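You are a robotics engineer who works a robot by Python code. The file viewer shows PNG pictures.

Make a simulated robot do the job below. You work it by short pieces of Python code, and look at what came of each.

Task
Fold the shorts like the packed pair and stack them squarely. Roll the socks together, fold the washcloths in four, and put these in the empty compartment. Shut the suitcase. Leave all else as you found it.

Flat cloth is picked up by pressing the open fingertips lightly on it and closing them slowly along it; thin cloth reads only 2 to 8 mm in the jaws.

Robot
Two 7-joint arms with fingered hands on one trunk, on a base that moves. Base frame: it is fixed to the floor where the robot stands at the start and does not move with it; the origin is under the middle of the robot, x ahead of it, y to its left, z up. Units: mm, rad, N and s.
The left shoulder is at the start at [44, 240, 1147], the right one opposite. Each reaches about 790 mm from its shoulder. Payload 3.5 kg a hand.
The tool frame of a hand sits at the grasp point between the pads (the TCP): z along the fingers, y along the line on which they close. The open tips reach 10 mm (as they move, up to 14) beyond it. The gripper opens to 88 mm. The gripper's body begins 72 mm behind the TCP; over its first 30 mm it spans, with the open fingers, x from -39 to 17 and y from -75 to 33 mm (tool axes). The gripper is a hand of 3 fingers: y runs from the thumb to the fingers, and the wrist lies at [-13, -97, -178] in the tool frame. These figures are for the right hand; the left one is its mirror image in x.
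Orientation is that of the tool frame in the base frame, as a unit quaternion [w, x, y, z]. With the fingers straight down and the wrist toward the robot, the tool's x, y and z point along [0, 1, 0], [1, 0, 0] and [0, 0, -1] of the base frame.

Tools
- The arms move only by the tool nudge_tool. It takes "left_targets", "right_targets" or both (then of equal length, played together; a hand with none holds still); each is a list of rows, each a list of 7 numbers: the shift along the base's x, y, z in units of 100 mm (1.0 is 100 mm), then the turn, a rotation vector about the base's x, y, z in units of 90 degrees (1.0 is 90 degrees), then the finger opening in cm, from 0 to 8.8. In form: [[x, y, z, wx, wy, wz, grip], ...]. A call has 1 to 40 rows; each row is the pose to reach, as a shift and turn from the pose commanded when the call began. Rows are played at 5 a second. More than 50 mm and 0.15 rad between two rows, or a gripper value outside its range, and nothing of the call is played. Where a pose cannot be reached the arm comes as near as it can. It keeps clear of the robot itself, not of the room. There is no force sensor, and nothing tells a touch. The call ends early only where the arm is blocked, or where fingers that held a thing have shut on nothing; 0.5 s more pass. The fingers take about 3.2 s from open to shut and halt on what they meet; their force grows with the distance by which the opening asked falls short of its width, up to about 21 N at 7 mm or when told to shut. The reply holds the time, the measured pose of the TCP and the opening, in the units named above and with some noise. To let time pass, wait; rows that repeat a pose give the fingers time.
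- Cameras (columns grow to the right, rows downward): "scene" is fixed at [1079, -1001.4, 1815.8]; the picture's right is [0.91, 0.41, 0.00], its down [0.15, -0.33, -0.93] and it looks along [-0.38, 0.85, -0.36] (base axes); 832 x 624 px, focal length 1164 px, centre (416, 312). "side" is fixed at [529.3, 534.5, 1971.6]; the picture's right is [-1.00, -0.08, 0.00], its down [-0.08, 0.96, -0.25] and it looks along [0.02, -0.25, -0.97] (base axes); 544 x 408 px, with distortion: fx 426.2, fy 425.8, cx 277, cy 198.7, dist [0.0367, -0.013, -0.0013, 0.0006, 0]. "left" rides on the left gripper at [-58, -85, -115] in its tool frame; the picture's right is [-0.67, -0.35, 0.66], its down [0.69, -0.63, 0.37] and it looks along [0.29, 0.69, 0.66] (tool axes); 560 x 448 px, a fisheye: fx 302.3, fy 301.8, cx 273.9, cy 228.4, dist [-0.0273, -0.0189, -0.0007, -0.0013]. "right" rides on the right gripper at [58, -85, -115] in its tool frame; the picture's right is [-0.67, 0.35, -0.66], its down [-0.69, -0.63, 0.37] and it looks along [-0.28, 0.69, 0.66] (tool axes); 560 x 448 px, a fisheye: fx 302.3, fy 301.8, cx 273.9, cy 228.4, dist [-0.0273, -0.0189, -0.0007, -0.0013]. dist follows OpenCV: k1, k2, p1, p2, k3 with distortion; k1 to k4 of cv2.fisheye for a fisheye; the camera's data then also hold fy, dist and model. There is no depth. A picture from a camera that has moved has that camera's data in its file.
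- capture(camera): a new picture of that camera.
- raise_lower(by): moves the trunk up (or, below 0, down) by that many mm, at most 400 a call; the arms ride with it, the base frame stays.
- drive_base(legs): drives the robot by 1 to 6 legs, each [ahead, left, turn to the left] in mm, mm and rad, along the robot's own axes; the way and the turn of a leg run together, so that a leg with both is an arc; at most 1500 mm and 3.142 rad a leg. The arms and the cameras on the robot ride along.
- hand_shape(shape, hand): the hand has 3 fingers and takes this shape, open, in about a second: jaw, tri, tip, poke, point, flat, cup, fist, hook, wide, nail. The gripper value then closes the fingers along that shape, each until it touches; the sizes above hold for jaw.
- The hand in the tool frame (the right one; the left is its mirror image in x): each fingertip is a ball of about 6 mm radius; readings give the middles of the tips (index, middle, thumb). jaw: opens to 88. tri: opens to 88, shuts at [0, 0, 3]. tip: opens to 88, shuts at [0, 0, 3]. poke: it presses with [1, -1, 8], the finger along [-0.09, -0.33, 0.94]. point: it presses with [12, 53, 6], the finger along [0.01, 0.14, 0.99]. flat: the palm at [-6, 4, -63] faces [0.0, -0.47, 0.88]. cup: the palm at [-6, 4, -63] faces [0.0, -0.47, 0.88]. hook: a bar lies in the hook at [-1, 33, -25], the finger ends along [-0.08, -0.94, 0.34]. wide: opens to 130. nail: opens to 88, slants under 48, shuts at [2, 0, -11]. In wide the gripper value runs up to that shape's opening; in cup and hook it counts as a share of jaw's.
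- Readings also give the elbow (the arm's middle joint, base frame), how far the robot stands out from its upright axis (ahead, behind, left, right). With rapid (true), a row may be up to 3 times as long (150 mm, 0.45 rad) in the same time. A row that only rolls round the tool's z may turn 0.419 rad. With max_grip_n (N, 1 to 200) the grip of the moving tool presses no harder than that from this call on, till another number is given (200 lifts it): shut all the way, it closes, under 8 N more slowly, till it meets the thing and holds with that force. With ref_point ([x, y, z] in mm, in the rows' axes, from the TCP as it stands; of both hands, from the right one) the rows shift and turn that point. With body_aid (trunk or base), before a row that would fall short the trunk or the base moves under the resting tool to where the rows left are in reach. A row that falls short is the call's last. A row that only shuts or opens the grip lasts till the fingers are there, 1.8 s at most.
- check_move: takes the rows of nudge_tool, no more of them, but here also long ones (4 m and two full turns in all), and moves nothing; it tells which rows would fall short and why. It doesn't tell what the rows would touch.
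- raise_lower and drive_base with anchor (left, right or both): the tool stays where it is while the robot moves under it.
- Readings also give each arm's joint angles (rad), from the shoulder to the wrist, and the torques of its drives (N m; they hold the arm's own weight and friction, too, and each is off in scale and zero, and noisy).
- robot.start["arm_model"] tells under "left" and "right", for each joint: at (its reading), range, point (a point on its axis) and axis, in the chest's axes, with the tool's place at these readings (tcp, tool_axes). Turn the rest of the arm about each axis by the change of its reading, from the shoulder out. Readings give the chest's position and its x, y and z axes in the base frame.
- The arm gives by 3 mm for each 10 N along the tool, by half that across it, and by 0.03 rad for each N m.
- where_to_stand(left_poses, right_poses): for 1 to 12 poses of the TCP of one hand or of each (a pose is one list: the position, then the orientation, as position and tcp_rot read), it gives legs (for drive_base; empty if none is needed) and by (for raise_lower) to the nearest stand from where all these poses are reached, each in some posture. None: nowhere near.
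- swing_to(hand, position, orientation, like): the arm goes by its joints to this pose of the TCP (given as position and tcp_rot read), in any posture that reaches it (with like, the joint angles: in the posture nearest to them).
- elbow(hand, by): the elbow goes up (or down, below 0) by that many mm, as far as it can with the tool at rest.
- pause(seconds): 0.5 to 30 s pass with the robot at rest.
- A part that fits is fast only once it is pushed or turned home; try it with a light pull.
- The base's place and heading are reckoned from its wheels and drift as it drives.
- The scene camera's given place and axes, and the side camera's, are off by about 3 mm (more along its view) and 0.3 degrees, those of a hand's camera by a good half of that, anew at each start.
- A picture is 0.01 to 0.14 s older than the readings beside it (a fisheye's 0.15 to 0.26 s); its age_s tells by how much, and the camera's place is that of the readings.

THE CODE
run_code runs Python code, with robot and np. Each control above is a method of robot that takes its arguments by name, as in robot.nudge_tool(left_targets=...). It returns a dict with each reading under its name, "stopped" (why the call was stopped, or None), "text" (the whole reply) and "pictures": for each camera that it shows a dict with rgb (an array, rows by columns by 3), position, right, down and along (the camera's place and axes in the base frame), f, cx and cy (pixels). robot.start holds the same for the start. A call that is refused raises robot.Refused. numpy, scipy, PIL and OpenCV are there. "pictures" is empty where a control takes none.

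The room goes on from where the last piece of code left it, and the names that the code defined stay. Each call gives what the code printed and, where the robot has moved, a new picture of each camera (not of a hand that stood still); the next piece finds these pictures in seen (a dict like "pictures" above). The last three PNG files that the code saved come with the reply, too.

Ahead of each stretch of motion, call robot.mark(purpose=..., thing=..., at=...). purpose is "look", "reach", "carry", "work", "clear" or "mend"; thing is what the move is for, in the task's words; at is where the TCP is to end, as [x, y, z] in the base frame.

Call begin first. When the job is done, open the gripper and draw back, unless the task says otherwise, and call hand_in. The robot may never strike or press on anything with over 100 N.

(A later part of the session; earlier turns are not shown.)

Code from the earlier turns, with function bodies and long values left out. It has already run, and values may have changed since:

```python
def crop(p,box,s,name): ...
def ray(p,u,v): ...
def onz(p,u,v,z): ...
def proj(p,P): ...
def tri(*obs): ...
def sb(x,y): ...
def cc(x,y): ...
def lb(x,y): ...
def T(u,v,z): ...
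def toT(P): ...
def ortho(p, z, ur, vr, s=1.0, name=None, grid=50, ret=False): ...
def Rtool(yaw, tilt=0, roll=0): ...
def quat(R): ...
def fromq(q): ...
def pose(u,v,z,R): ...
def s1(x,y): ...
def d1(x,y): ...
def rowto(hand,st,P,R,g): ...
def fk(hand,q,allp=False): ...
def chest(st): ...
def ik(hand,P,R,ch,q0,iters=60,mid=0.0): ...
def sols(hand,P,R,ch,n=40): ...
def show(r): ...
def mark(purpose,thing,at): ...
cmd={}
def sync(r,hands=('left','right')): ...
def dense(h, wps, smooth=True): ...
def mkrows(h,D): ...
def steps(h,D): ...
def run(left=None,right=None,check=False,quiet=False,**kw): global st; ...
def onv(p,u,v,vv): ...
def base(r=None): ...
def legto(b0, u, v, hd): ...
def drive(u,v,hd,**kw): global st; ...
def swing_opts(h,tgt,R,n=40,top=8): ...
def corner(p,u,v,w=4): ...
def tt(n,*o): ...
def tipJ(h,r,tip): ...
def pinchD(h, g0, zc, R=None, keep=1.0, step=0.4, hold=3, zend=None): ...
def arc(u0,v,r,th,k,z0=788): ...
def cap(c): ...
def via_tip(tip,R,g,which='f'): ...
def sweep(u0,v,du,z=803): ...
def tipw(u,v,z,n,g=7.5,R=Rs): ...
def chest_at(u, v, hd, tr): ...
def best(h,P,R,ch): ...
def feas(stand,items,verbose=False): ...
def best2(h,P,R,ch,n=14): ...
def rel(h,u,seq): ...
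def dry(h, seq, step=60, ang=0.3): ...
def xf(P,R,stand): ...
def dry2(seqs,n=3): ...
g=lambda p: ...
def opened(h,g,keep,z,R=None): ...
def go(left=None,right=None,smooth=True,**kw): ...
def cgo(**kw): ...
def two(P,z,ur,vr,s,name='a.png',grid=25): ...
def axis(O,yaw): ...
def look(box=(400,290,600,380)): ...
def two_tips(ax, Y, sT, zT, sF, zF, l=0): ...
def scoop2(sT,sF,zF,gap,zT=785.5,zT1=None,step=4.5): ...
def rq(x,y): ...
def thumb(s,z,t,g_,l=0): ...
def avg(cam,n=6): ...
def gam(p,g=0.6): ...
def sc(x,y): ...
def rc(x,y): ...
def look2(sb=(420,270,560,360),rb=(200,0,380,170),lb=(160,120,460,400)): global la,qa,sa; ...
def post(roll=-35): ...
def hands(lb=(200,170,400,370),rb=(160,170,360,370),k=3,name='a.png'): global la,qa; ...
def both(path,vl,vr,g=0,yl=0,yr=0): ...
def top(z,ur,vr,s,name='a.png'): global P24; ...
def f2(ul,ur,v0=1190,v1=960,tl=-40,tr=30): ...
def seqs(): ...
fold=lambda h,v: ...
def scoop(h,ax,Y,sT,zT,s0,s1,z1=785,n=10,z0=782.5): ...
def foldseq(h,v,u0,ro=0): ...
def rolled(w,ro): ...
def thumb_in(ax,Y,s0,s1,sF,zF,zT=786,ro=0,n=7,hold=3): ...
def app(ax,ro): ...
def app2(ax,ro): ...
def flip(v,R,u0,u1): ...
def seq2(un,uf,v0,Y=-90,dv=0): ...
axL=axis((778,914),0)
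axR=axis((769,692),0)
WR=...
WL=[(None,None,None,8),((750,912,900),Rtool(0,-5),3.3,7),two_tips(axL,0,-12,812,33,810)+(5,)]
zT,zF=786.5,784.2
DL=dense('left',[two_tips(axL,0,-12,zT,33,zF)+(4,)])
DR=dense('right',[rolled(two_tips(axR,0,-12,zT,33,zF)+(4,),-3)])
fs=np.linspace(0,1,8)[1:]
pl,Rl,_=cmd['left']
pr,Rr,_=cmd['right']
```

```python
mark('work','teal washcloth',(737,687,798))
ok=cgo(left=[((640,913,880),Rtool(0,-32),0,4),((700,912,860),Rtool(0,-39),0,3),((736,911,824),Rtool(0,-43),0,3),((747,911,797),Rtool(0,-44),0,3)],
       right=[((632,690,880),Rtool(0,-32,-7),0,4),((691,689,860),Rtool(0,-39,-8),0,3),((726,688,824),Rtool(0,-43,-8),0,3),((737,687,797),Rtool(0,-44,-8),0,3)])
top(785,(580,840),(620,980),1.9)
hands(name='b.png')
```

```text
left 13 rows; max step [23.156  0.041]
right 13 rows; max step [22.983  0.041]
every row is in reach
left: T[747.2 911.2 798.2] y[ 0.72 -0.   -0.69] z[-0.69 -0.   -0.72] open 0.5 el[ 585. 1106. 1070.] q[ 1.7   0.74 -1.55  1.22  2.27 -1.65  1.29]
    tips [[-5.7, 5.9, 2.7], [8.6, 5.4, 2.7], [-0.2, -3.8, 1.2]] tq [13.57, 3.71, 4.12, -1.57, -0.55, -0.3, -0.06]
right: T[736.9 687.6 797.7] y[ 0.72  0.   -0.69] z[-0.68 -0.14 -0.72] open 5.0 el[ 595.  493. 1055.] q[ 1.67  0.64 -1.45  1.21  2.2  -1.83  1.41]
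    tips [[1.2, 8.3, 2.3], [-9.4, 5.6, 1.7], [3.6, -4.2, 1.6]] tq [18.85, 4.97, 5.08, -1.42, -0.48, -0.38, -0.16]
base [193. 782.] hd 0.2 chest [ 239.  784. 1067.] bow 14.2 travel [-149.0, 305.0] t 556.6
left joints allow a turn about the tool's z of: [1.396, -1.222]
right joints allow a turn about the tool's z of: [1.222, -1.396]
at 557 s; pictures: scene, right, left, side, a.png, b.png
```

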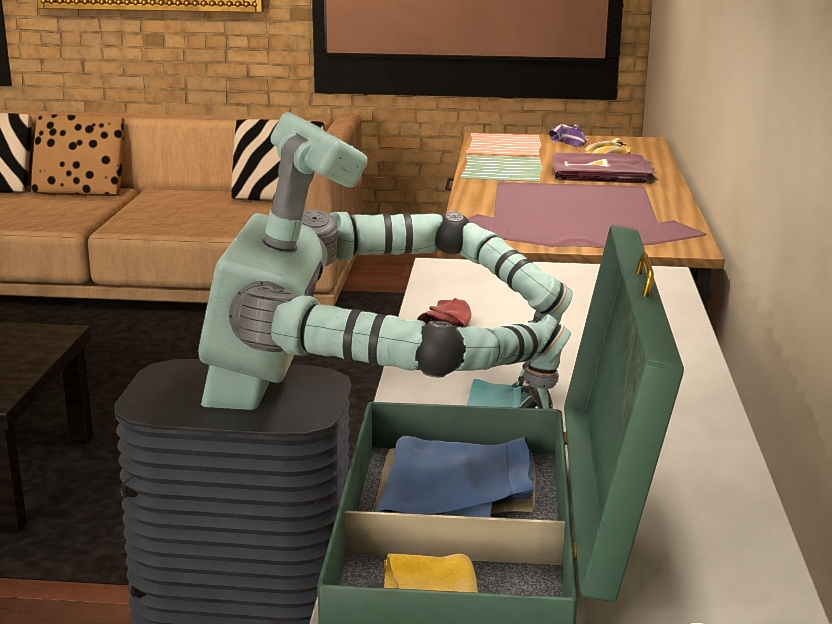

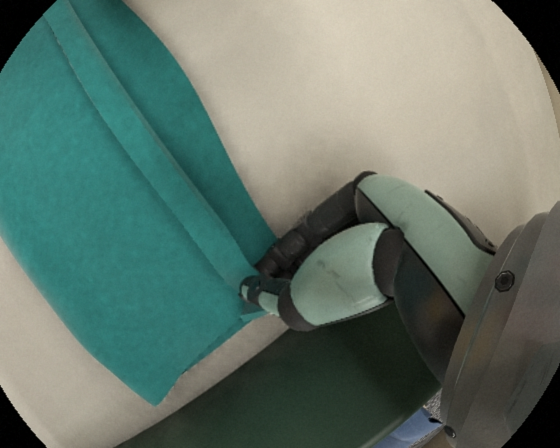

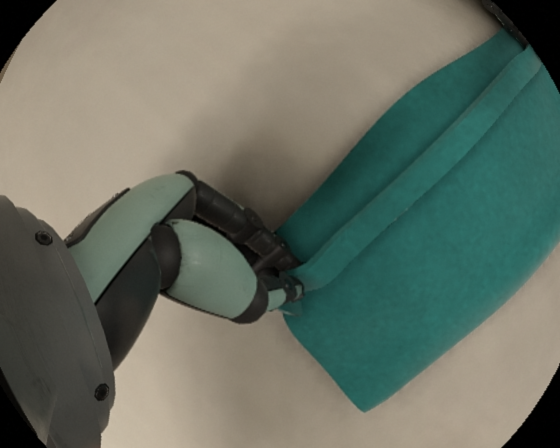

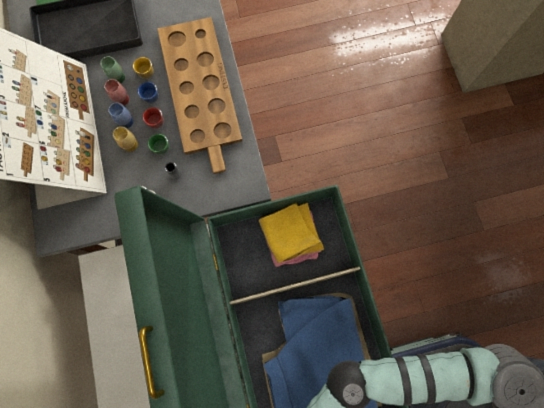

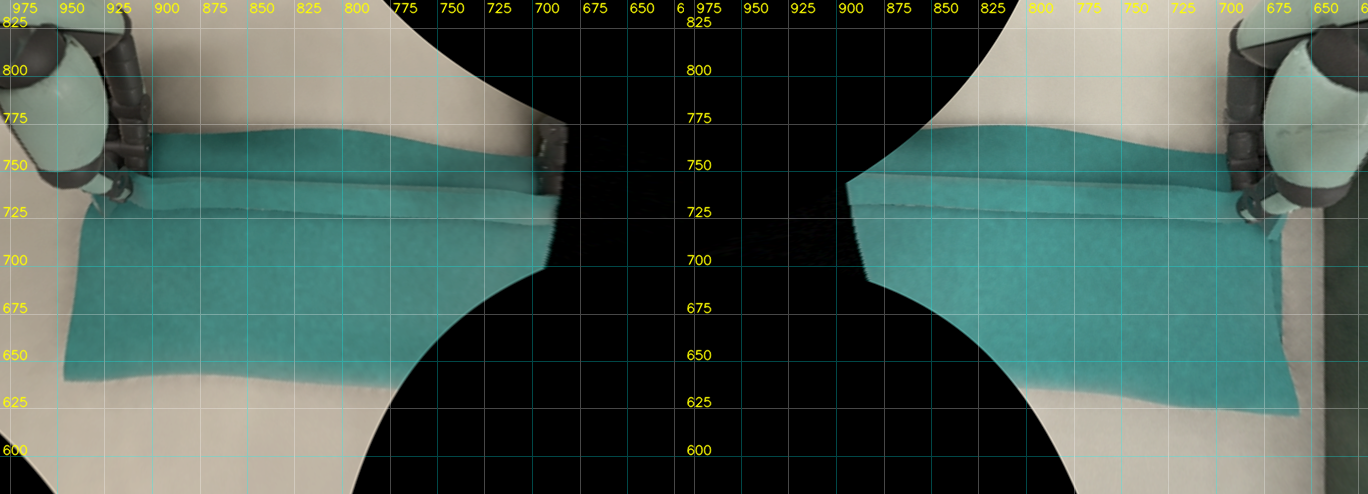

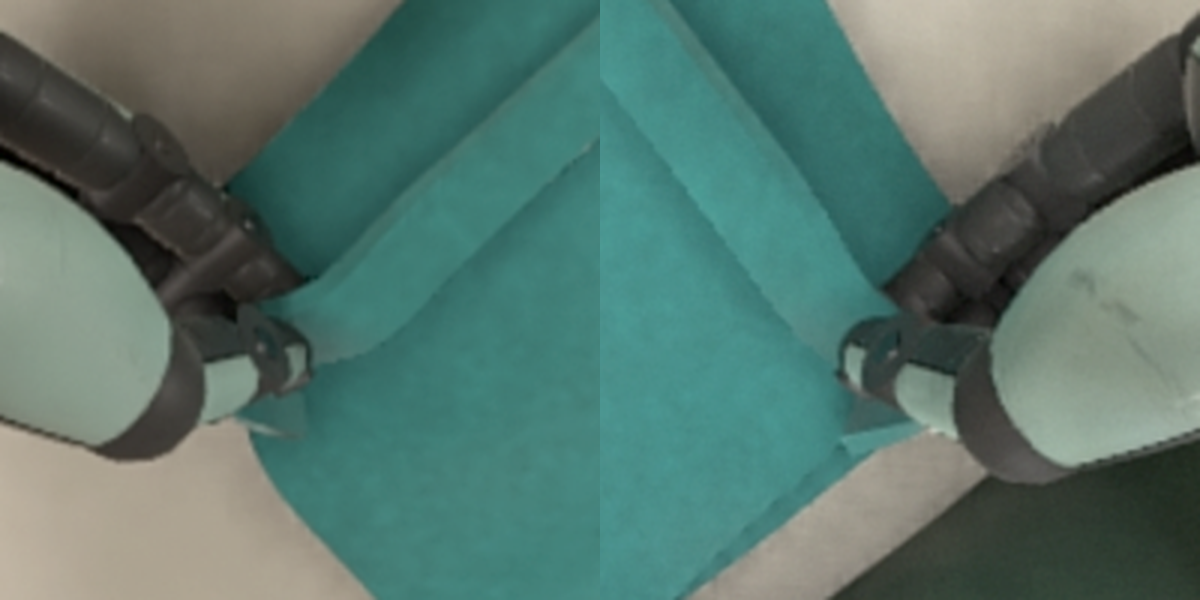

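```python
mark('clear','teal washcloth',(735,730,890))
pl=np.array(cmd['left'][0]);pr=np.array(cmd['right'][0])
ok=cgo(left=[(pl+[-1,0,4],Rtool(0,-42),1.5,3),(pl+[2,0,7],Rtool(0,-38),2.4,3),(pl+[34,0,11],Rtool(0,-28),2.4,4),(pl+[34,0,45],Rtool(-5,-18),2.8,2),((730,930,885),Rtool(-25,-8),3.3,4)],
       right=[(pr+[-1,0,4],Rtool(0,-42,-8),1.5,3),(pr+[2,0,7],Rtool(0,-38,-8),2.4,3),(pr+[34,2,11],Rtool(0,-28,-8),2.4,4),(pr+[32,8,45],Rtool(2,-18,-8),2.8,2),((735,745,890),Rtool(22,-10,-4),3.3,4)])
top(785,(580,840),(620,980),1.9)
```

```text
left 16 rows; max step [23.329  0.098]
right 16 rows; max step [25.757  0.092]
every row is in reach
left: T[729.8 930.9 884.6] y[ 0.9  -0.42 -0.14] z[-0.12  0.05 -0.99] open 32.2 el[ 520. 1216. 1122.] q[ 1.73  1.2  -1.43  1.98  1.64 -1.21  1.17]
    tips [[-5.9, 21.8, 3.2], [9.7, 22.1, 3.1], [1.0, -23.1, 2.8]] tq [12.95, 2.74, 7.42, -1.35, -0.15, 0.07, 0.07]
right: T[734.6 745.9 889.5] y[ 0.91  0.37 -0.17] z[-0.13 -0.13 -0.98] open 32.6 el[ 583.  447. 1097.] q[ 1.75  0.83 -1.31  1.81  1.66 -1.56  1.48]
    tips [[5.2, 23.5, 3.8], [-9.2, 22.3, 2.8], [0.3, -23.2, 2.4]] tq [18.53, 4.72, 7.97, -1.16, -0.09, 0.11, -0.07]
base [193. 782.] hd 0.2 chest [ 239.  785. 1066.] bow 14.3 travel [-149.0, 305.0] t 560.1
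left joints allow a turn about the tool's z of: [1.745, -2.094]
right joints allow a turn about the tool's z of: [1.745, -1.92]
at 560 s; pictures: scene, right, left, side, a.png
```

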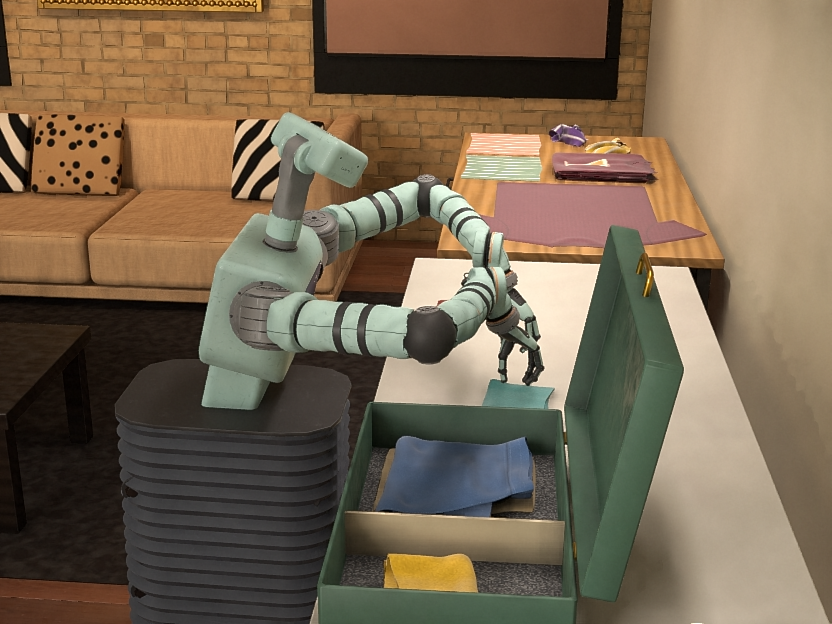

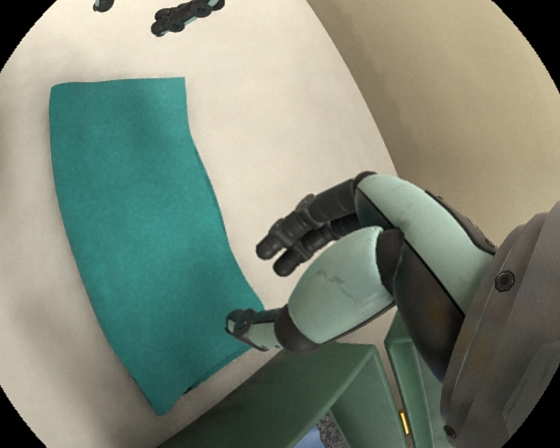

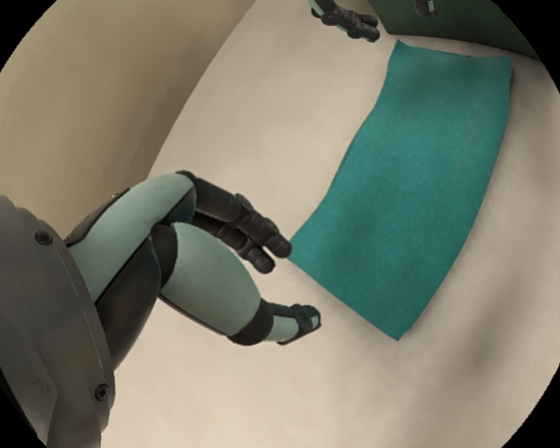

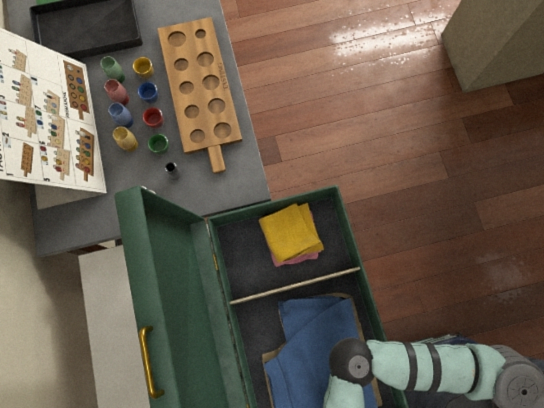

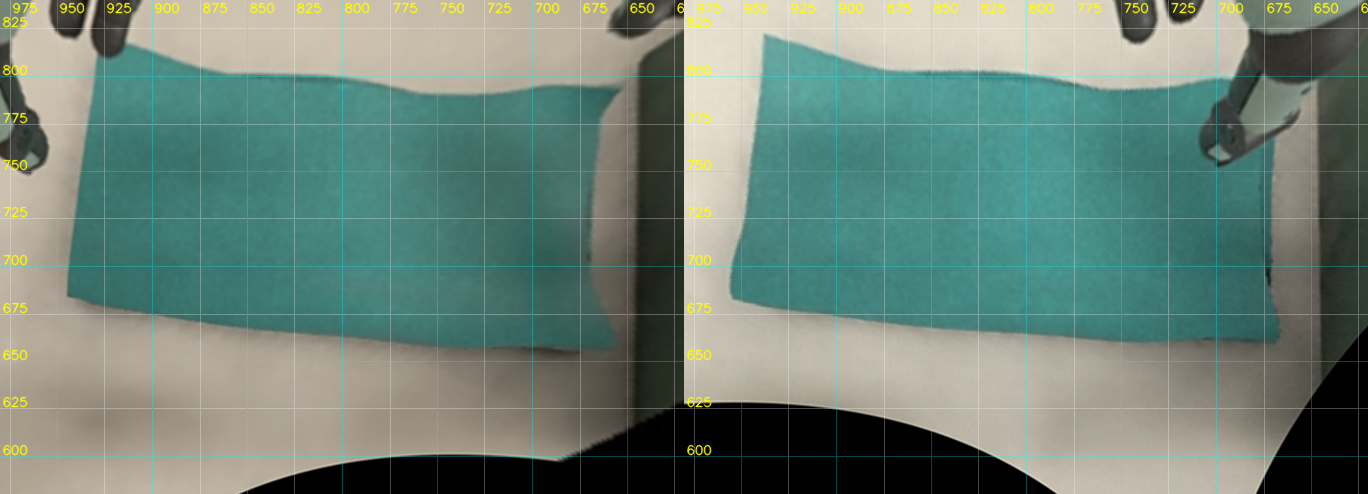

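```python
Y=-95
axL=axis((703,944),Y);axR=axis((790,935),Y+180)
Lp=[two_tips(axL,Y,-12,786.5,33,786.5)[:2],two_tips(axL,Y,11,786.5,33,786.5)[:2]]
Rp=[two_tips(axR,Y+180,-47,790,-8,786.5)[:2],two_tips(axR,Y+180,-47,790,-27,786.5)[:2]]
for sd in [(193,782,0,149),(200,860,0,149),(200,900,0,149),(200,860,0,110),(200,820,0,110),(200,900,0,110)]:
    print(sd,feas(sd,[('left',p,r) for p,r in Lp]),feas(sd,[('right',p,r) for p,r in Rp]))
L,R=seq2(660,748,1200)
for sd in [(200,1075,0,110),(200,1075,0,149),(190,1075,0,149)]:
    print(sd,feas(sd,[('left',p,r) for p,r in L]),feas(sd,[('right',p,r) for p,r in R]))
```

```text
(193, 782, 0, 149) [0.82, 0.84] [0.57, 0.54]
(200, 860, 0, 149) [0.83, 0.83] [0.84, 0.83]
(200, 900, 0, 149) [0.87, 0.88] [0.89, 0.89]
(200, 860, 0, 110) [0.67, 0.68] [0.88, 0.87]
(200, 820, 0, 110) [0.66, 0.66] [0.83, 0.82]
(200, 900, 0, 110) [0.71, 0.72] [0.96, 0.96]
(200, 1075, 0, 110) [0.44, 0.44, 0.68, 0.47] [0.73, 0.65, 0.83, 0.41]
(200, 1075, 0, 149) [0.57, 0.57, 0.75, 0.37] [0.65, 0.56, 0.87, 0.51]
(190, 1075, 0, 149) [0.62, 0.62, 0.79, 0.35] [0.63, 0.52, 0.86, 0.62]
at 560 s; pictures: none, as the robot has not moved
```

```python
mark('reach','teal washcloth',axR(-28,790))
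ok=cgo(left=[((710,945,870),Rtool(-70,-2),3.3,6),two_tips(axL,Y,-12,822,33,822)+(6,)],right=[((765,850,875),Rtool(62,-8),3.0,6),two_tips(axR,Y+180,-47,826,-8,822)+(6,)])
top(783,(650,860),(860,1000),4)
crop(gam(avg('left',2),.7),(170,270,390,420),5,'b.png')
```

```text
left 12 rows; max step [10.801  0.132]
right 12 rows; max step [24.657  0.115]
every row is in reach
left: T[702.6 934.8 825.5] y[-0.08 -1.    0.01] z[-0.   -0.01 -1.  ] open 32.4 el[ 514. 1228. 1044.] q[ 1.38  1.14 -1.18  1.72  2.34 -1.2  -0.64]
    tips [[-5.9, 21.8, 3.2], [9.7, 22.1, 3.1], [1.0, -23.1, 2.8]] tq [12.92, 5.12, 7.21, 0.22, 0.19, 0.18, 0.09]
right: T[787.2 908.4 827.7] y[ 0.09  0.99 -0.1 ] z[-0.01 -0.1  -0.99] open 27.4 el[ 587.  622. 1016.] q[ 1.64  0.17 -1.01  0.78  1.92 -1.38 -0.26]
    tips [[5.4, 19.1, 2.6], [-9.3, 19.6, 3.6], [0.2, -20.1, 1.8]] tq [21.83, 3.1, 5.32, 0.55, 0.27, 0.23, -0.08]
base [193. 782.] hd 0.2 chest [ 240.  785. 1065.] bow 14.4 travel [-149.0, 305.0] t 563.8
left joints allow a turn about the tool's z of: [1.222, -2.443]
right joints allow a turn about the tool's z of: [1.396, -0.175]
at 564 s; pictures: scene, right, left, side, a.png, b.png
```

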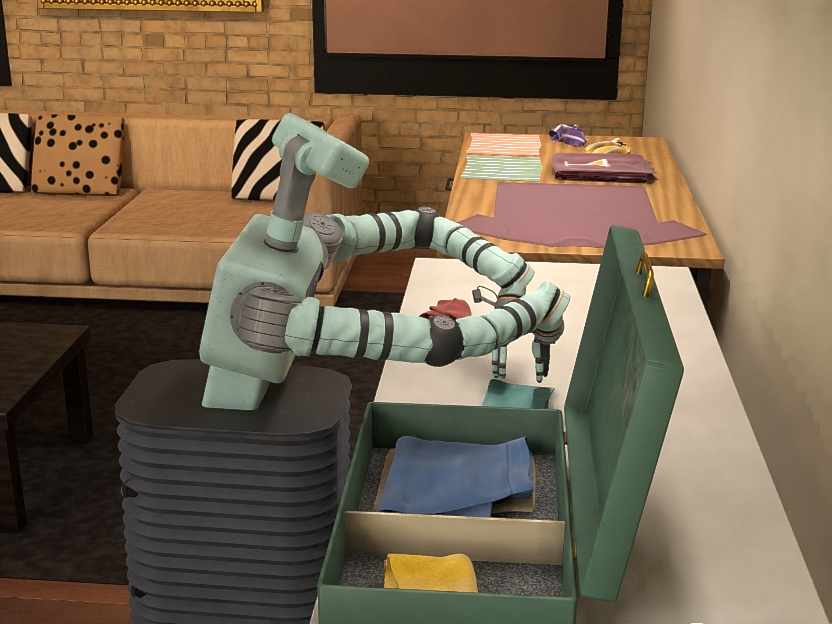

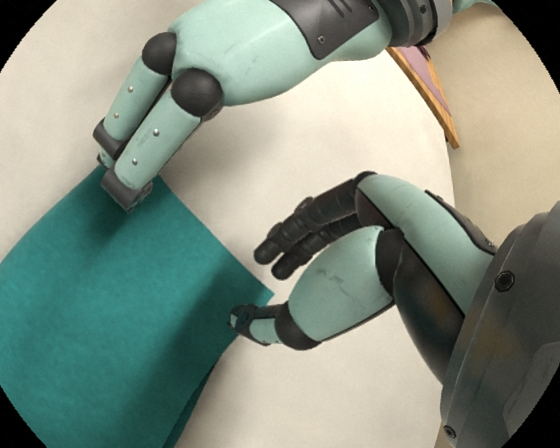

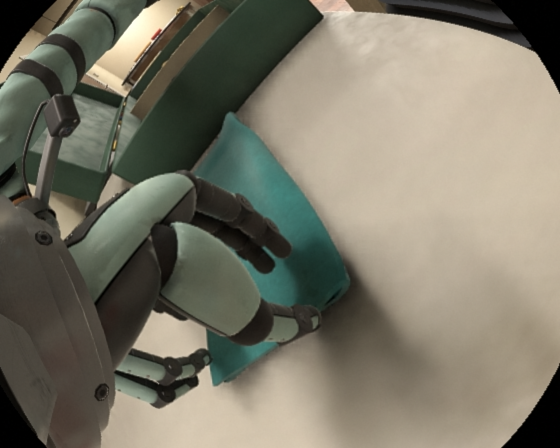

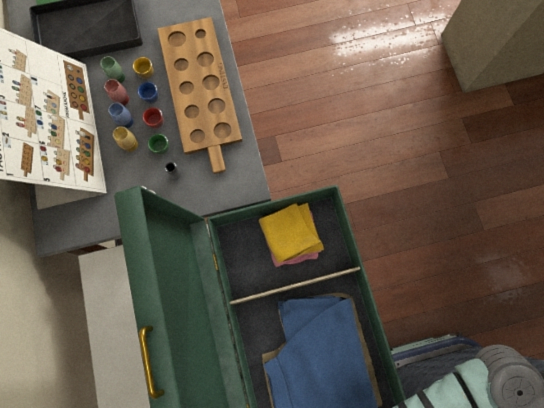

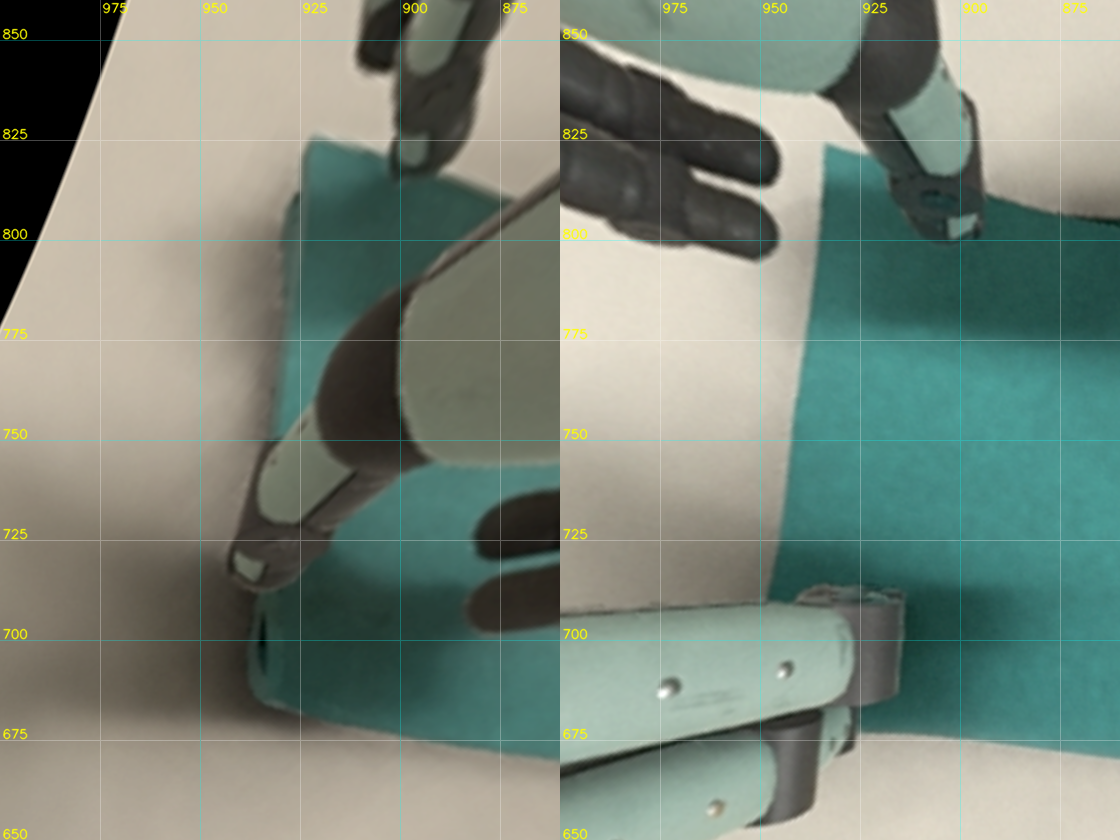

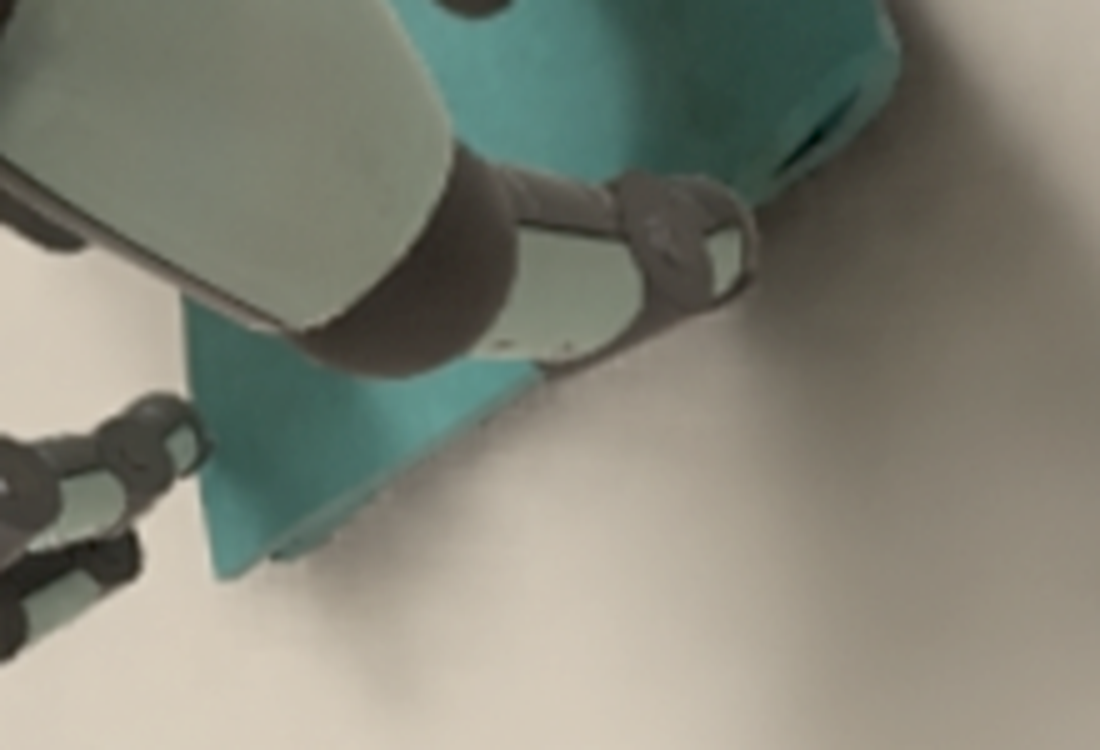

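```python
axL=axis((702,940),Y);axR=axis((790,931),Y+180)
fs=np.linspace(0,1,8)[1:]
DL=dense('left',[two_tips(axL,Y,-12,786.5,33,786.5)+(5,)])+[two_tips(axL,Y,-12+23*f,786.5,33,786.5) for f in fs]
DR=dense('right',[two_tips(axR,Y+180,-52,790.5,-8,786.3)+(5,)])+[two_tips(axR,Y+180,-52,790.5,-8-21*f,786.3) for f in fs]
run(DL,DR)
hands()
```

```text
left: T[700.8 918.7 793.4] y[-0.09 -1.    0.  ] z[ 0. -0. -1.] open 9.5 el[ 522. 1216. 1023.] q[ 1.33  1.07 -1.19  1.69  2.26 -1.15 -0.65]
    tips [[-3.5, 7.5, 1.9], [9.0, 9.3, 0.6], [1.2, -6.1, -0.3]] tq [9.48, 3.78, 3.1, 1.75, -0.08, -0.34, 0.11]
right: T[785.5 893.4 795.3] y[ 0.09  0.98 -0.17] z[-0.02 -0.17 -0.98] open 12.8 el[ 584.  626. 1004.] q[ 1.61  0.15 -1.03  0.73  1.88 -1.39 -0.28]
    tips [[5.2, 10.1, 2.3], [-8.9, 11.3, 2.0], [2.2, -6.2, 0.0]] tq [16.75, 3.63, 1.96, -0.44, -0.49, -0.67, -0.09]
base [193. 782.] hd 0.2 chest [ 238.  785. 1065.] bow 14.3 travel [-149.0, 305.0] t 566.7
left joints allow a turn about the tool's z of: [1.222, -2.269]
right joints allow a turn about the tool's z of: [1.396, -0.175]
at 567 s; pictures: scene, right, left, side, a.png
```

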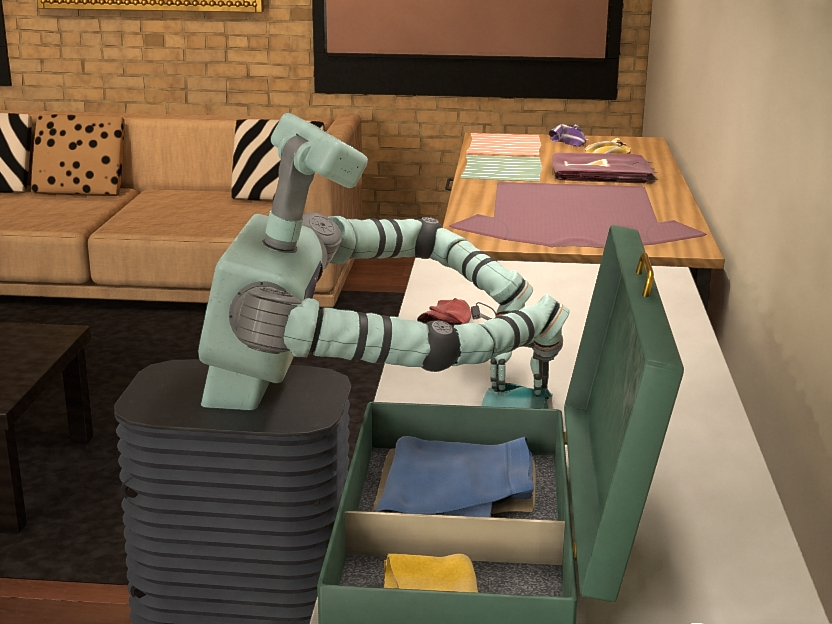

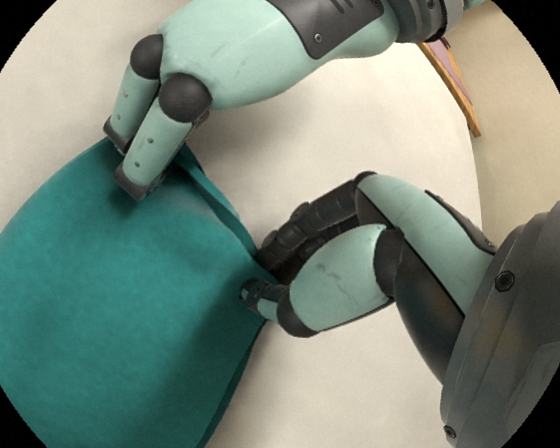

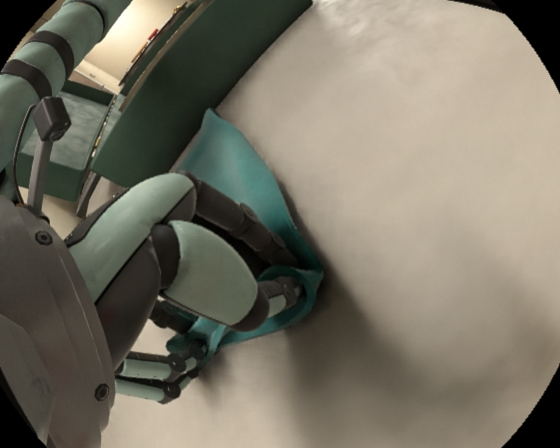

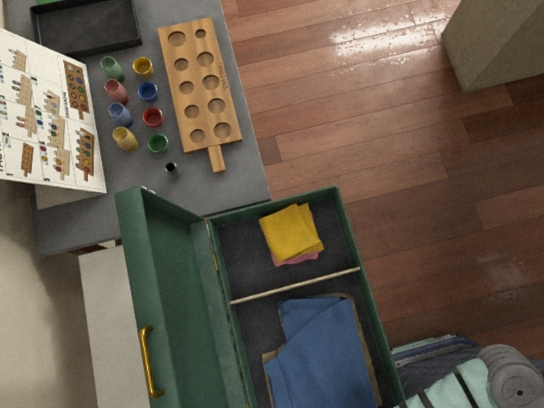

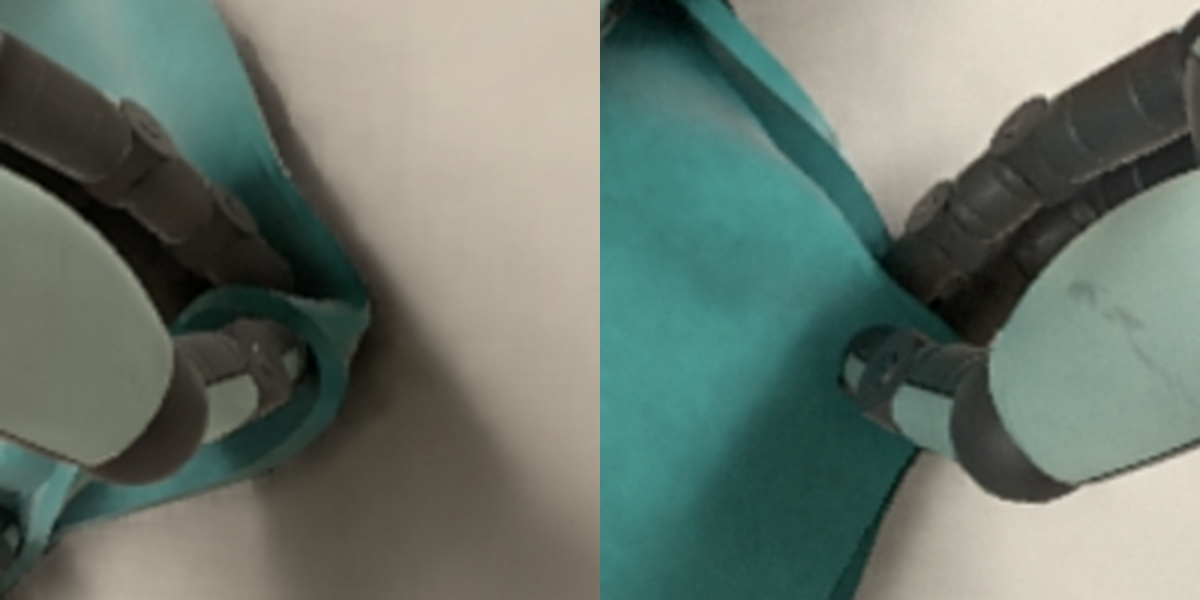

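```python
mark('carry','teal washcloth',(755,1170,820))
pl,Rl,_=cmd['left'];pr,Rr,_=cmd['right']
run([(pl+[0,-2,.5],Rl,0.0)]*3,[(pr+[0,-2,1],Rr,0.0)]*3,quiet=True)
ok=cgo(left=[((684,926,820),Rtool(-91,6),0,5)],right=[((769,904,820),Rtool(89,-12),0,5)])
hands(lb=(120,190,380,450),rb=(80,130,340,390),k=3)
```

```text
left 5 rows; max step [7.091 0.025]
right 5 rows; max step [7.185 0.015]
every row is in reach
left: T[684.  927.2 820.3] y[-0.02 -0.99  0.11] z[-0.   -0.11 -0.99] open 5.0 el[ 495. 1244. 1031.] q[ 1.27  1.19 -1.11  1.82  2.3  -1.06 -0.65]
    tips [[-0.9, 5.6, 1.7], [9.3, 6.5, 2.6], [2.3, -5.4, 1.2]] tq [11.73, 5.49, 7.59, 0.67, 0.33, 0.12, 0.09]
right: T[768.8 904.2 820.7] y[ 0.02  0.98 -0.21] z[-0.   -0.21 -0.98] open 9.2 el[ 586.  628. 1016.] q[ 1.65  0.15 -1.04  0.81  1.92 -1.48 -0.21]
    tips [[1.1, 9.4, 2.5], [-9.7, 10.0, 1.3], [0.4, -6.4, 1.2]] tq [22.23, 3.87, 5.49, 0.4, 0.24, 0.17, -0.06]
base [193. 782.] hd 0.2 chest [ 240.  785. 1065.] bow 14.4 travel [-149.0, 305.0] t 569.2
left joints allow a turn about the tool's z of: [1.396, -0.524]
right joints allow a turn about the tool's z of: [1.571, -0.175]
at 569 s; pictures: scene, right, left, side, a.png
```

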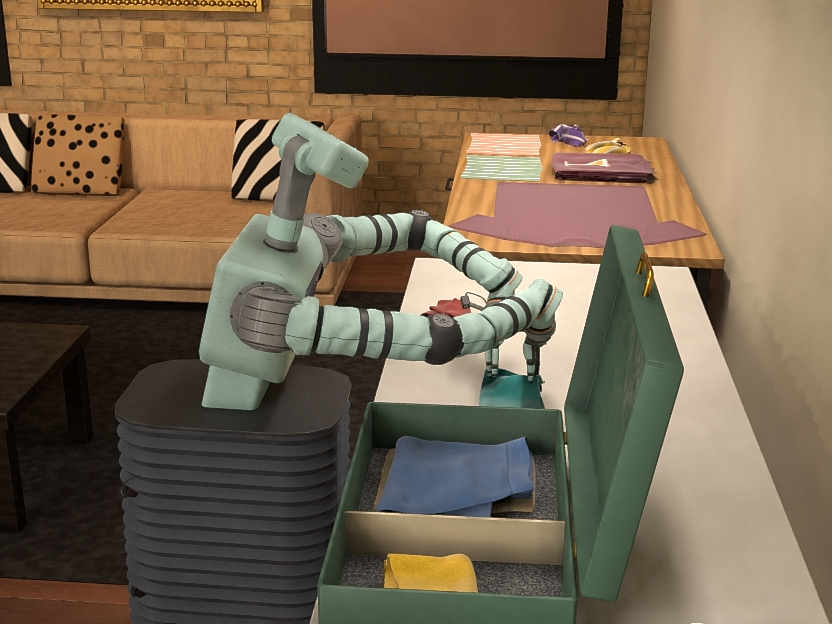

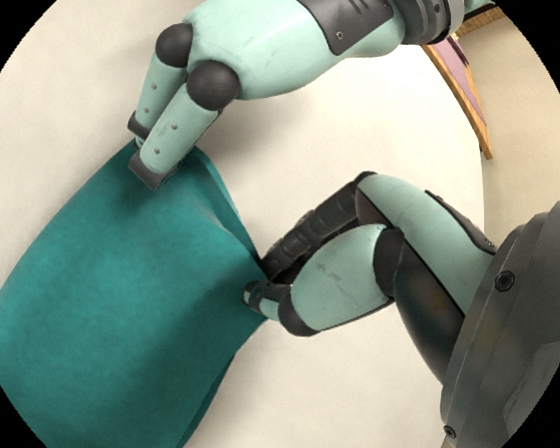

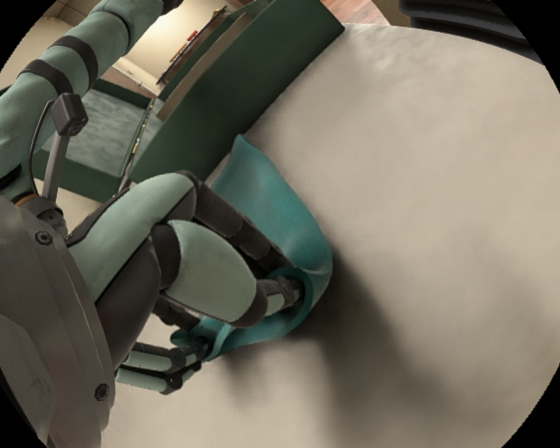

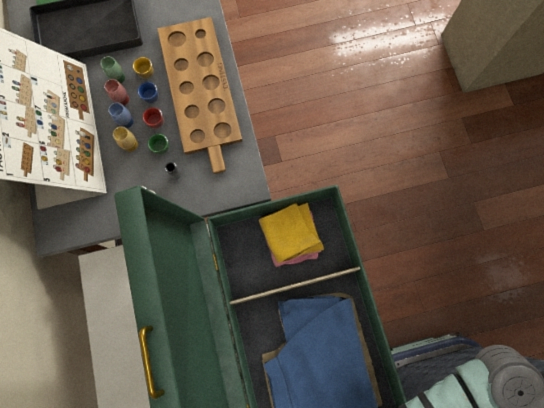

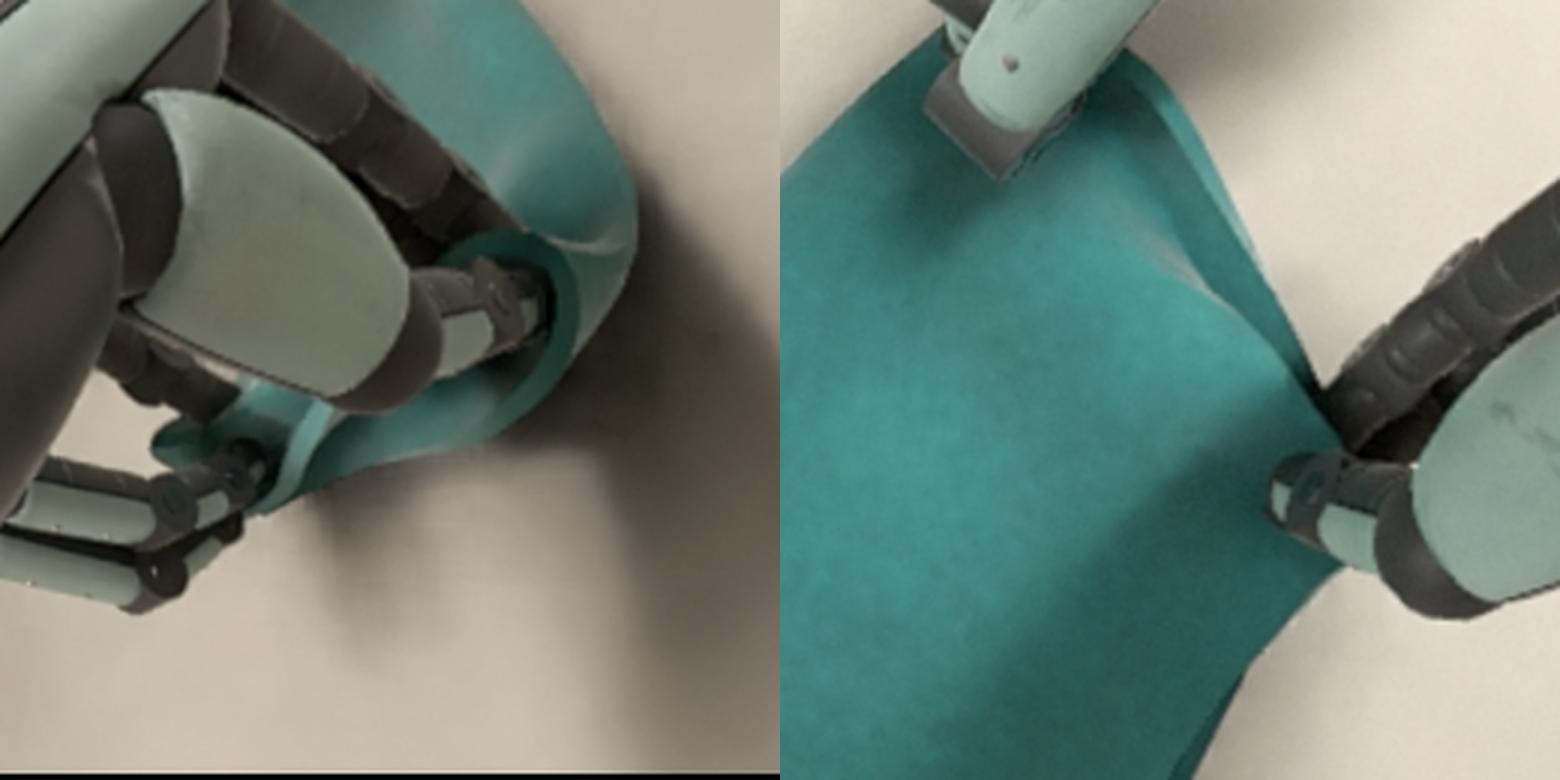

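```python
drive(190,1055,0)
sa=gam(avg('scene',5),.8)
crop(sa,(440,290,580,410),8,'b.png')
ortho(sa,783,(580,860),(880,1240),2.4,'a.png',grid=25)
```

```text
leg [ -2.225 273.083  -0.003]
left: T[ 682.2 1195.2  820.4] y[-0.02 -0.99  0.11] z[-0.   -0.11 -0.99] open 5.0 el[ 495. 1513. 1031.] q[ 1.27  1.19 -1.11  1.82  2.3  -1.06 -0.65]
    tips [[-0.9, 5.6, 1.7], [9.3, 6.5, 2.6], [2.3, -5.4, 1.2]] tq [12.68, 4.85, 7.11, 1.07, 0.28, 0.16, 0.09]
right: T[ 767.2 1172.7  820.7] y[ 0.03  0.98 -0.21] z[-0.   -0.21 -0.98] open 5.0 el[ 584.  898. 1016.] q[ 1.65  0.15 -1.04  0.81  1.92 -1.48 -0.21]
    tips [[5.0, 8.5, 3.3], [-10.1, 7.2, 2.7], [3.3, -6.9, 1.5]] tq [21.55, 3.6, 5.33, 0.59, 0.16, 0.21, -0.07]
base [ 191. 1056.] hd 0.4 chest [ 238. 1055. 1065.] bow 14.4 travel [-148.0, 306.0] t 571.7
at 572 s; pictures: scene, right, left, side, b.png, a.png
```

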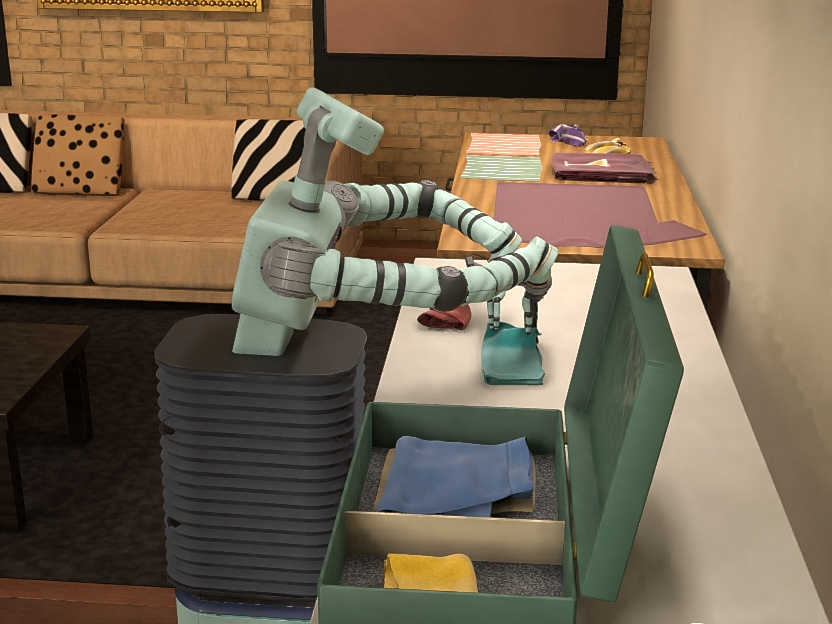

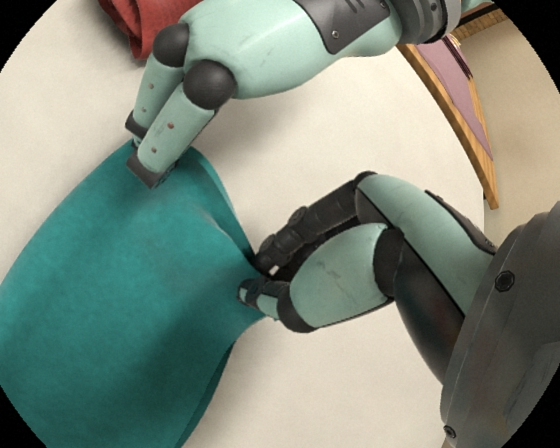

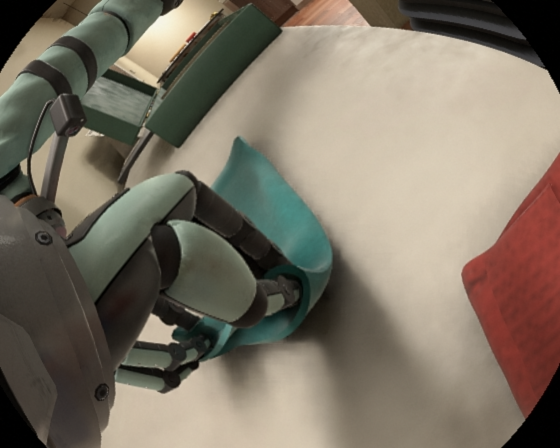

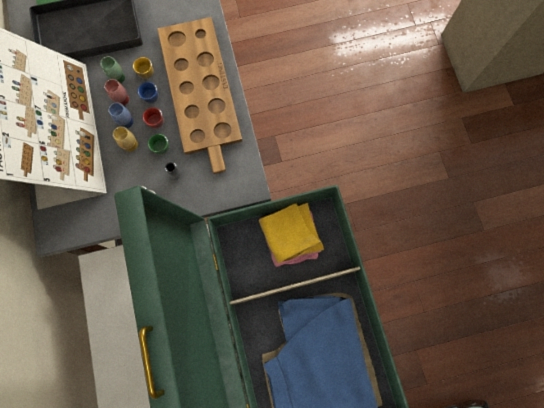

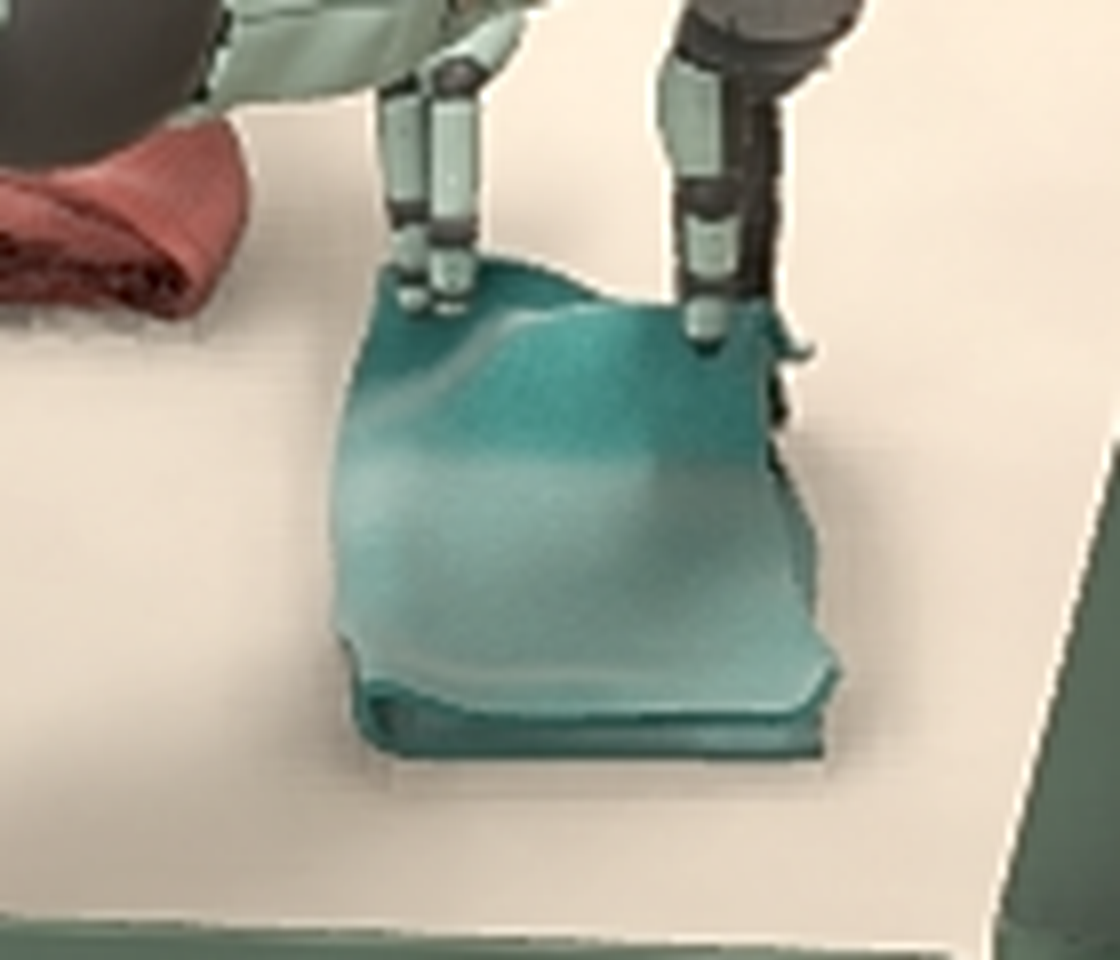

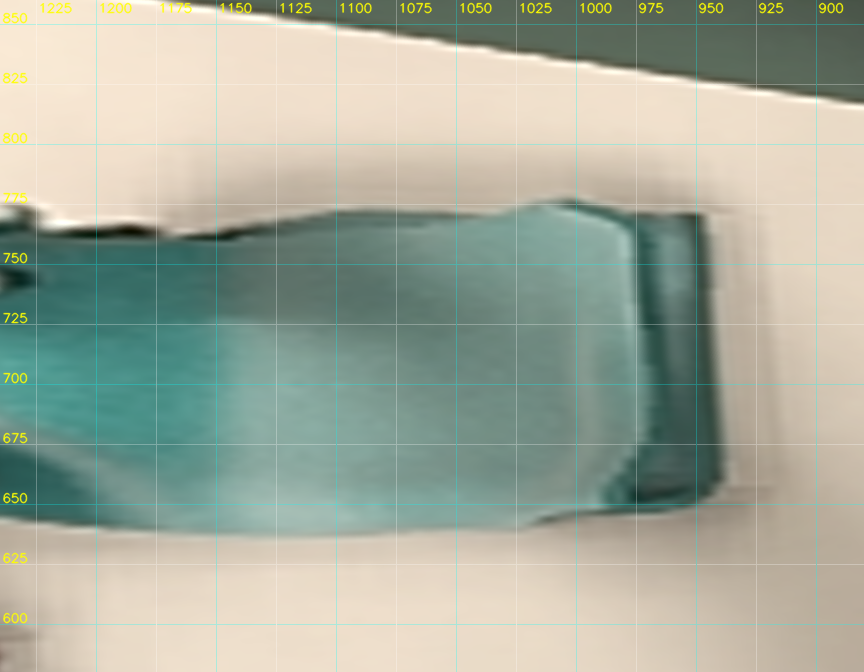

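```python
mark('work','teal washcloth',(767,997,803))
WL=[((682,1172,848),Rtool(-90,2),0,3),((682,1120,880),Rtool(-90,-9),0,4),((682,1045,876),Rtool(-90,-26),0,4)]
WR=[((767,1156,840),Rtool(90,-10),0,3),((767,1114,863),Rtool(90,-1),0,4),((767,1052,860),Rtool(90,13),0,4)]
cgo(left=WL,right=WR)
top(783,(600,860),(900,1150),2.6)
```

```text
left 11 rows; max step [24.86   0.074]
right 11 rows; max step [20.556  0.061]
every row is in reach
left: T[ 682.3 1045.7  875.2] y[ 0.   -0.9  -0.44] z[ 0.    0.44 -0.9 ] open 2.3 el[ 593. 1324. 1117.] q[ 1.89  0.62 -1.46  1.57  2.19 -1.47  0.17]
    tips [[-7.0, 2.3, 1.8], [8.8, 7.4, 1.8], [2.5, -3.4, 1.6]] tq [15.41, 3.62, 7.54, -0.45, 0.21, 0.14, 0.14]
right: T[ 767.3 1051.5  859.1] y[-0.    0.98  0.22] z[ 0.    0.22 -0.98] open 4.7 el[563. 731. 960.] q[ 1.29  0.61 -0.74  1.36  2.09 -1.38 -0.41]
    tips [[5.5, 9.2, 2.5], [-8.9, 8.4, 2.7], [3.4, -4.5, 0.7]] tq [20.39, 4.56, 6.64, 1.21, 0.18, 0.47, -0.02]
base [ 191. 1055.] hd 0.4 chest [ 238. 1054. 1065.] bow 14.4 travel [-148.0, 306.0] t 575.1
left joints allow a turn about the tool's z of: [0.873, -1.745]
right joints allow a turn about the tool's z of: [1.047, -1.047]
at 575 s; pictures: scene, right, left, side, a.png
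```

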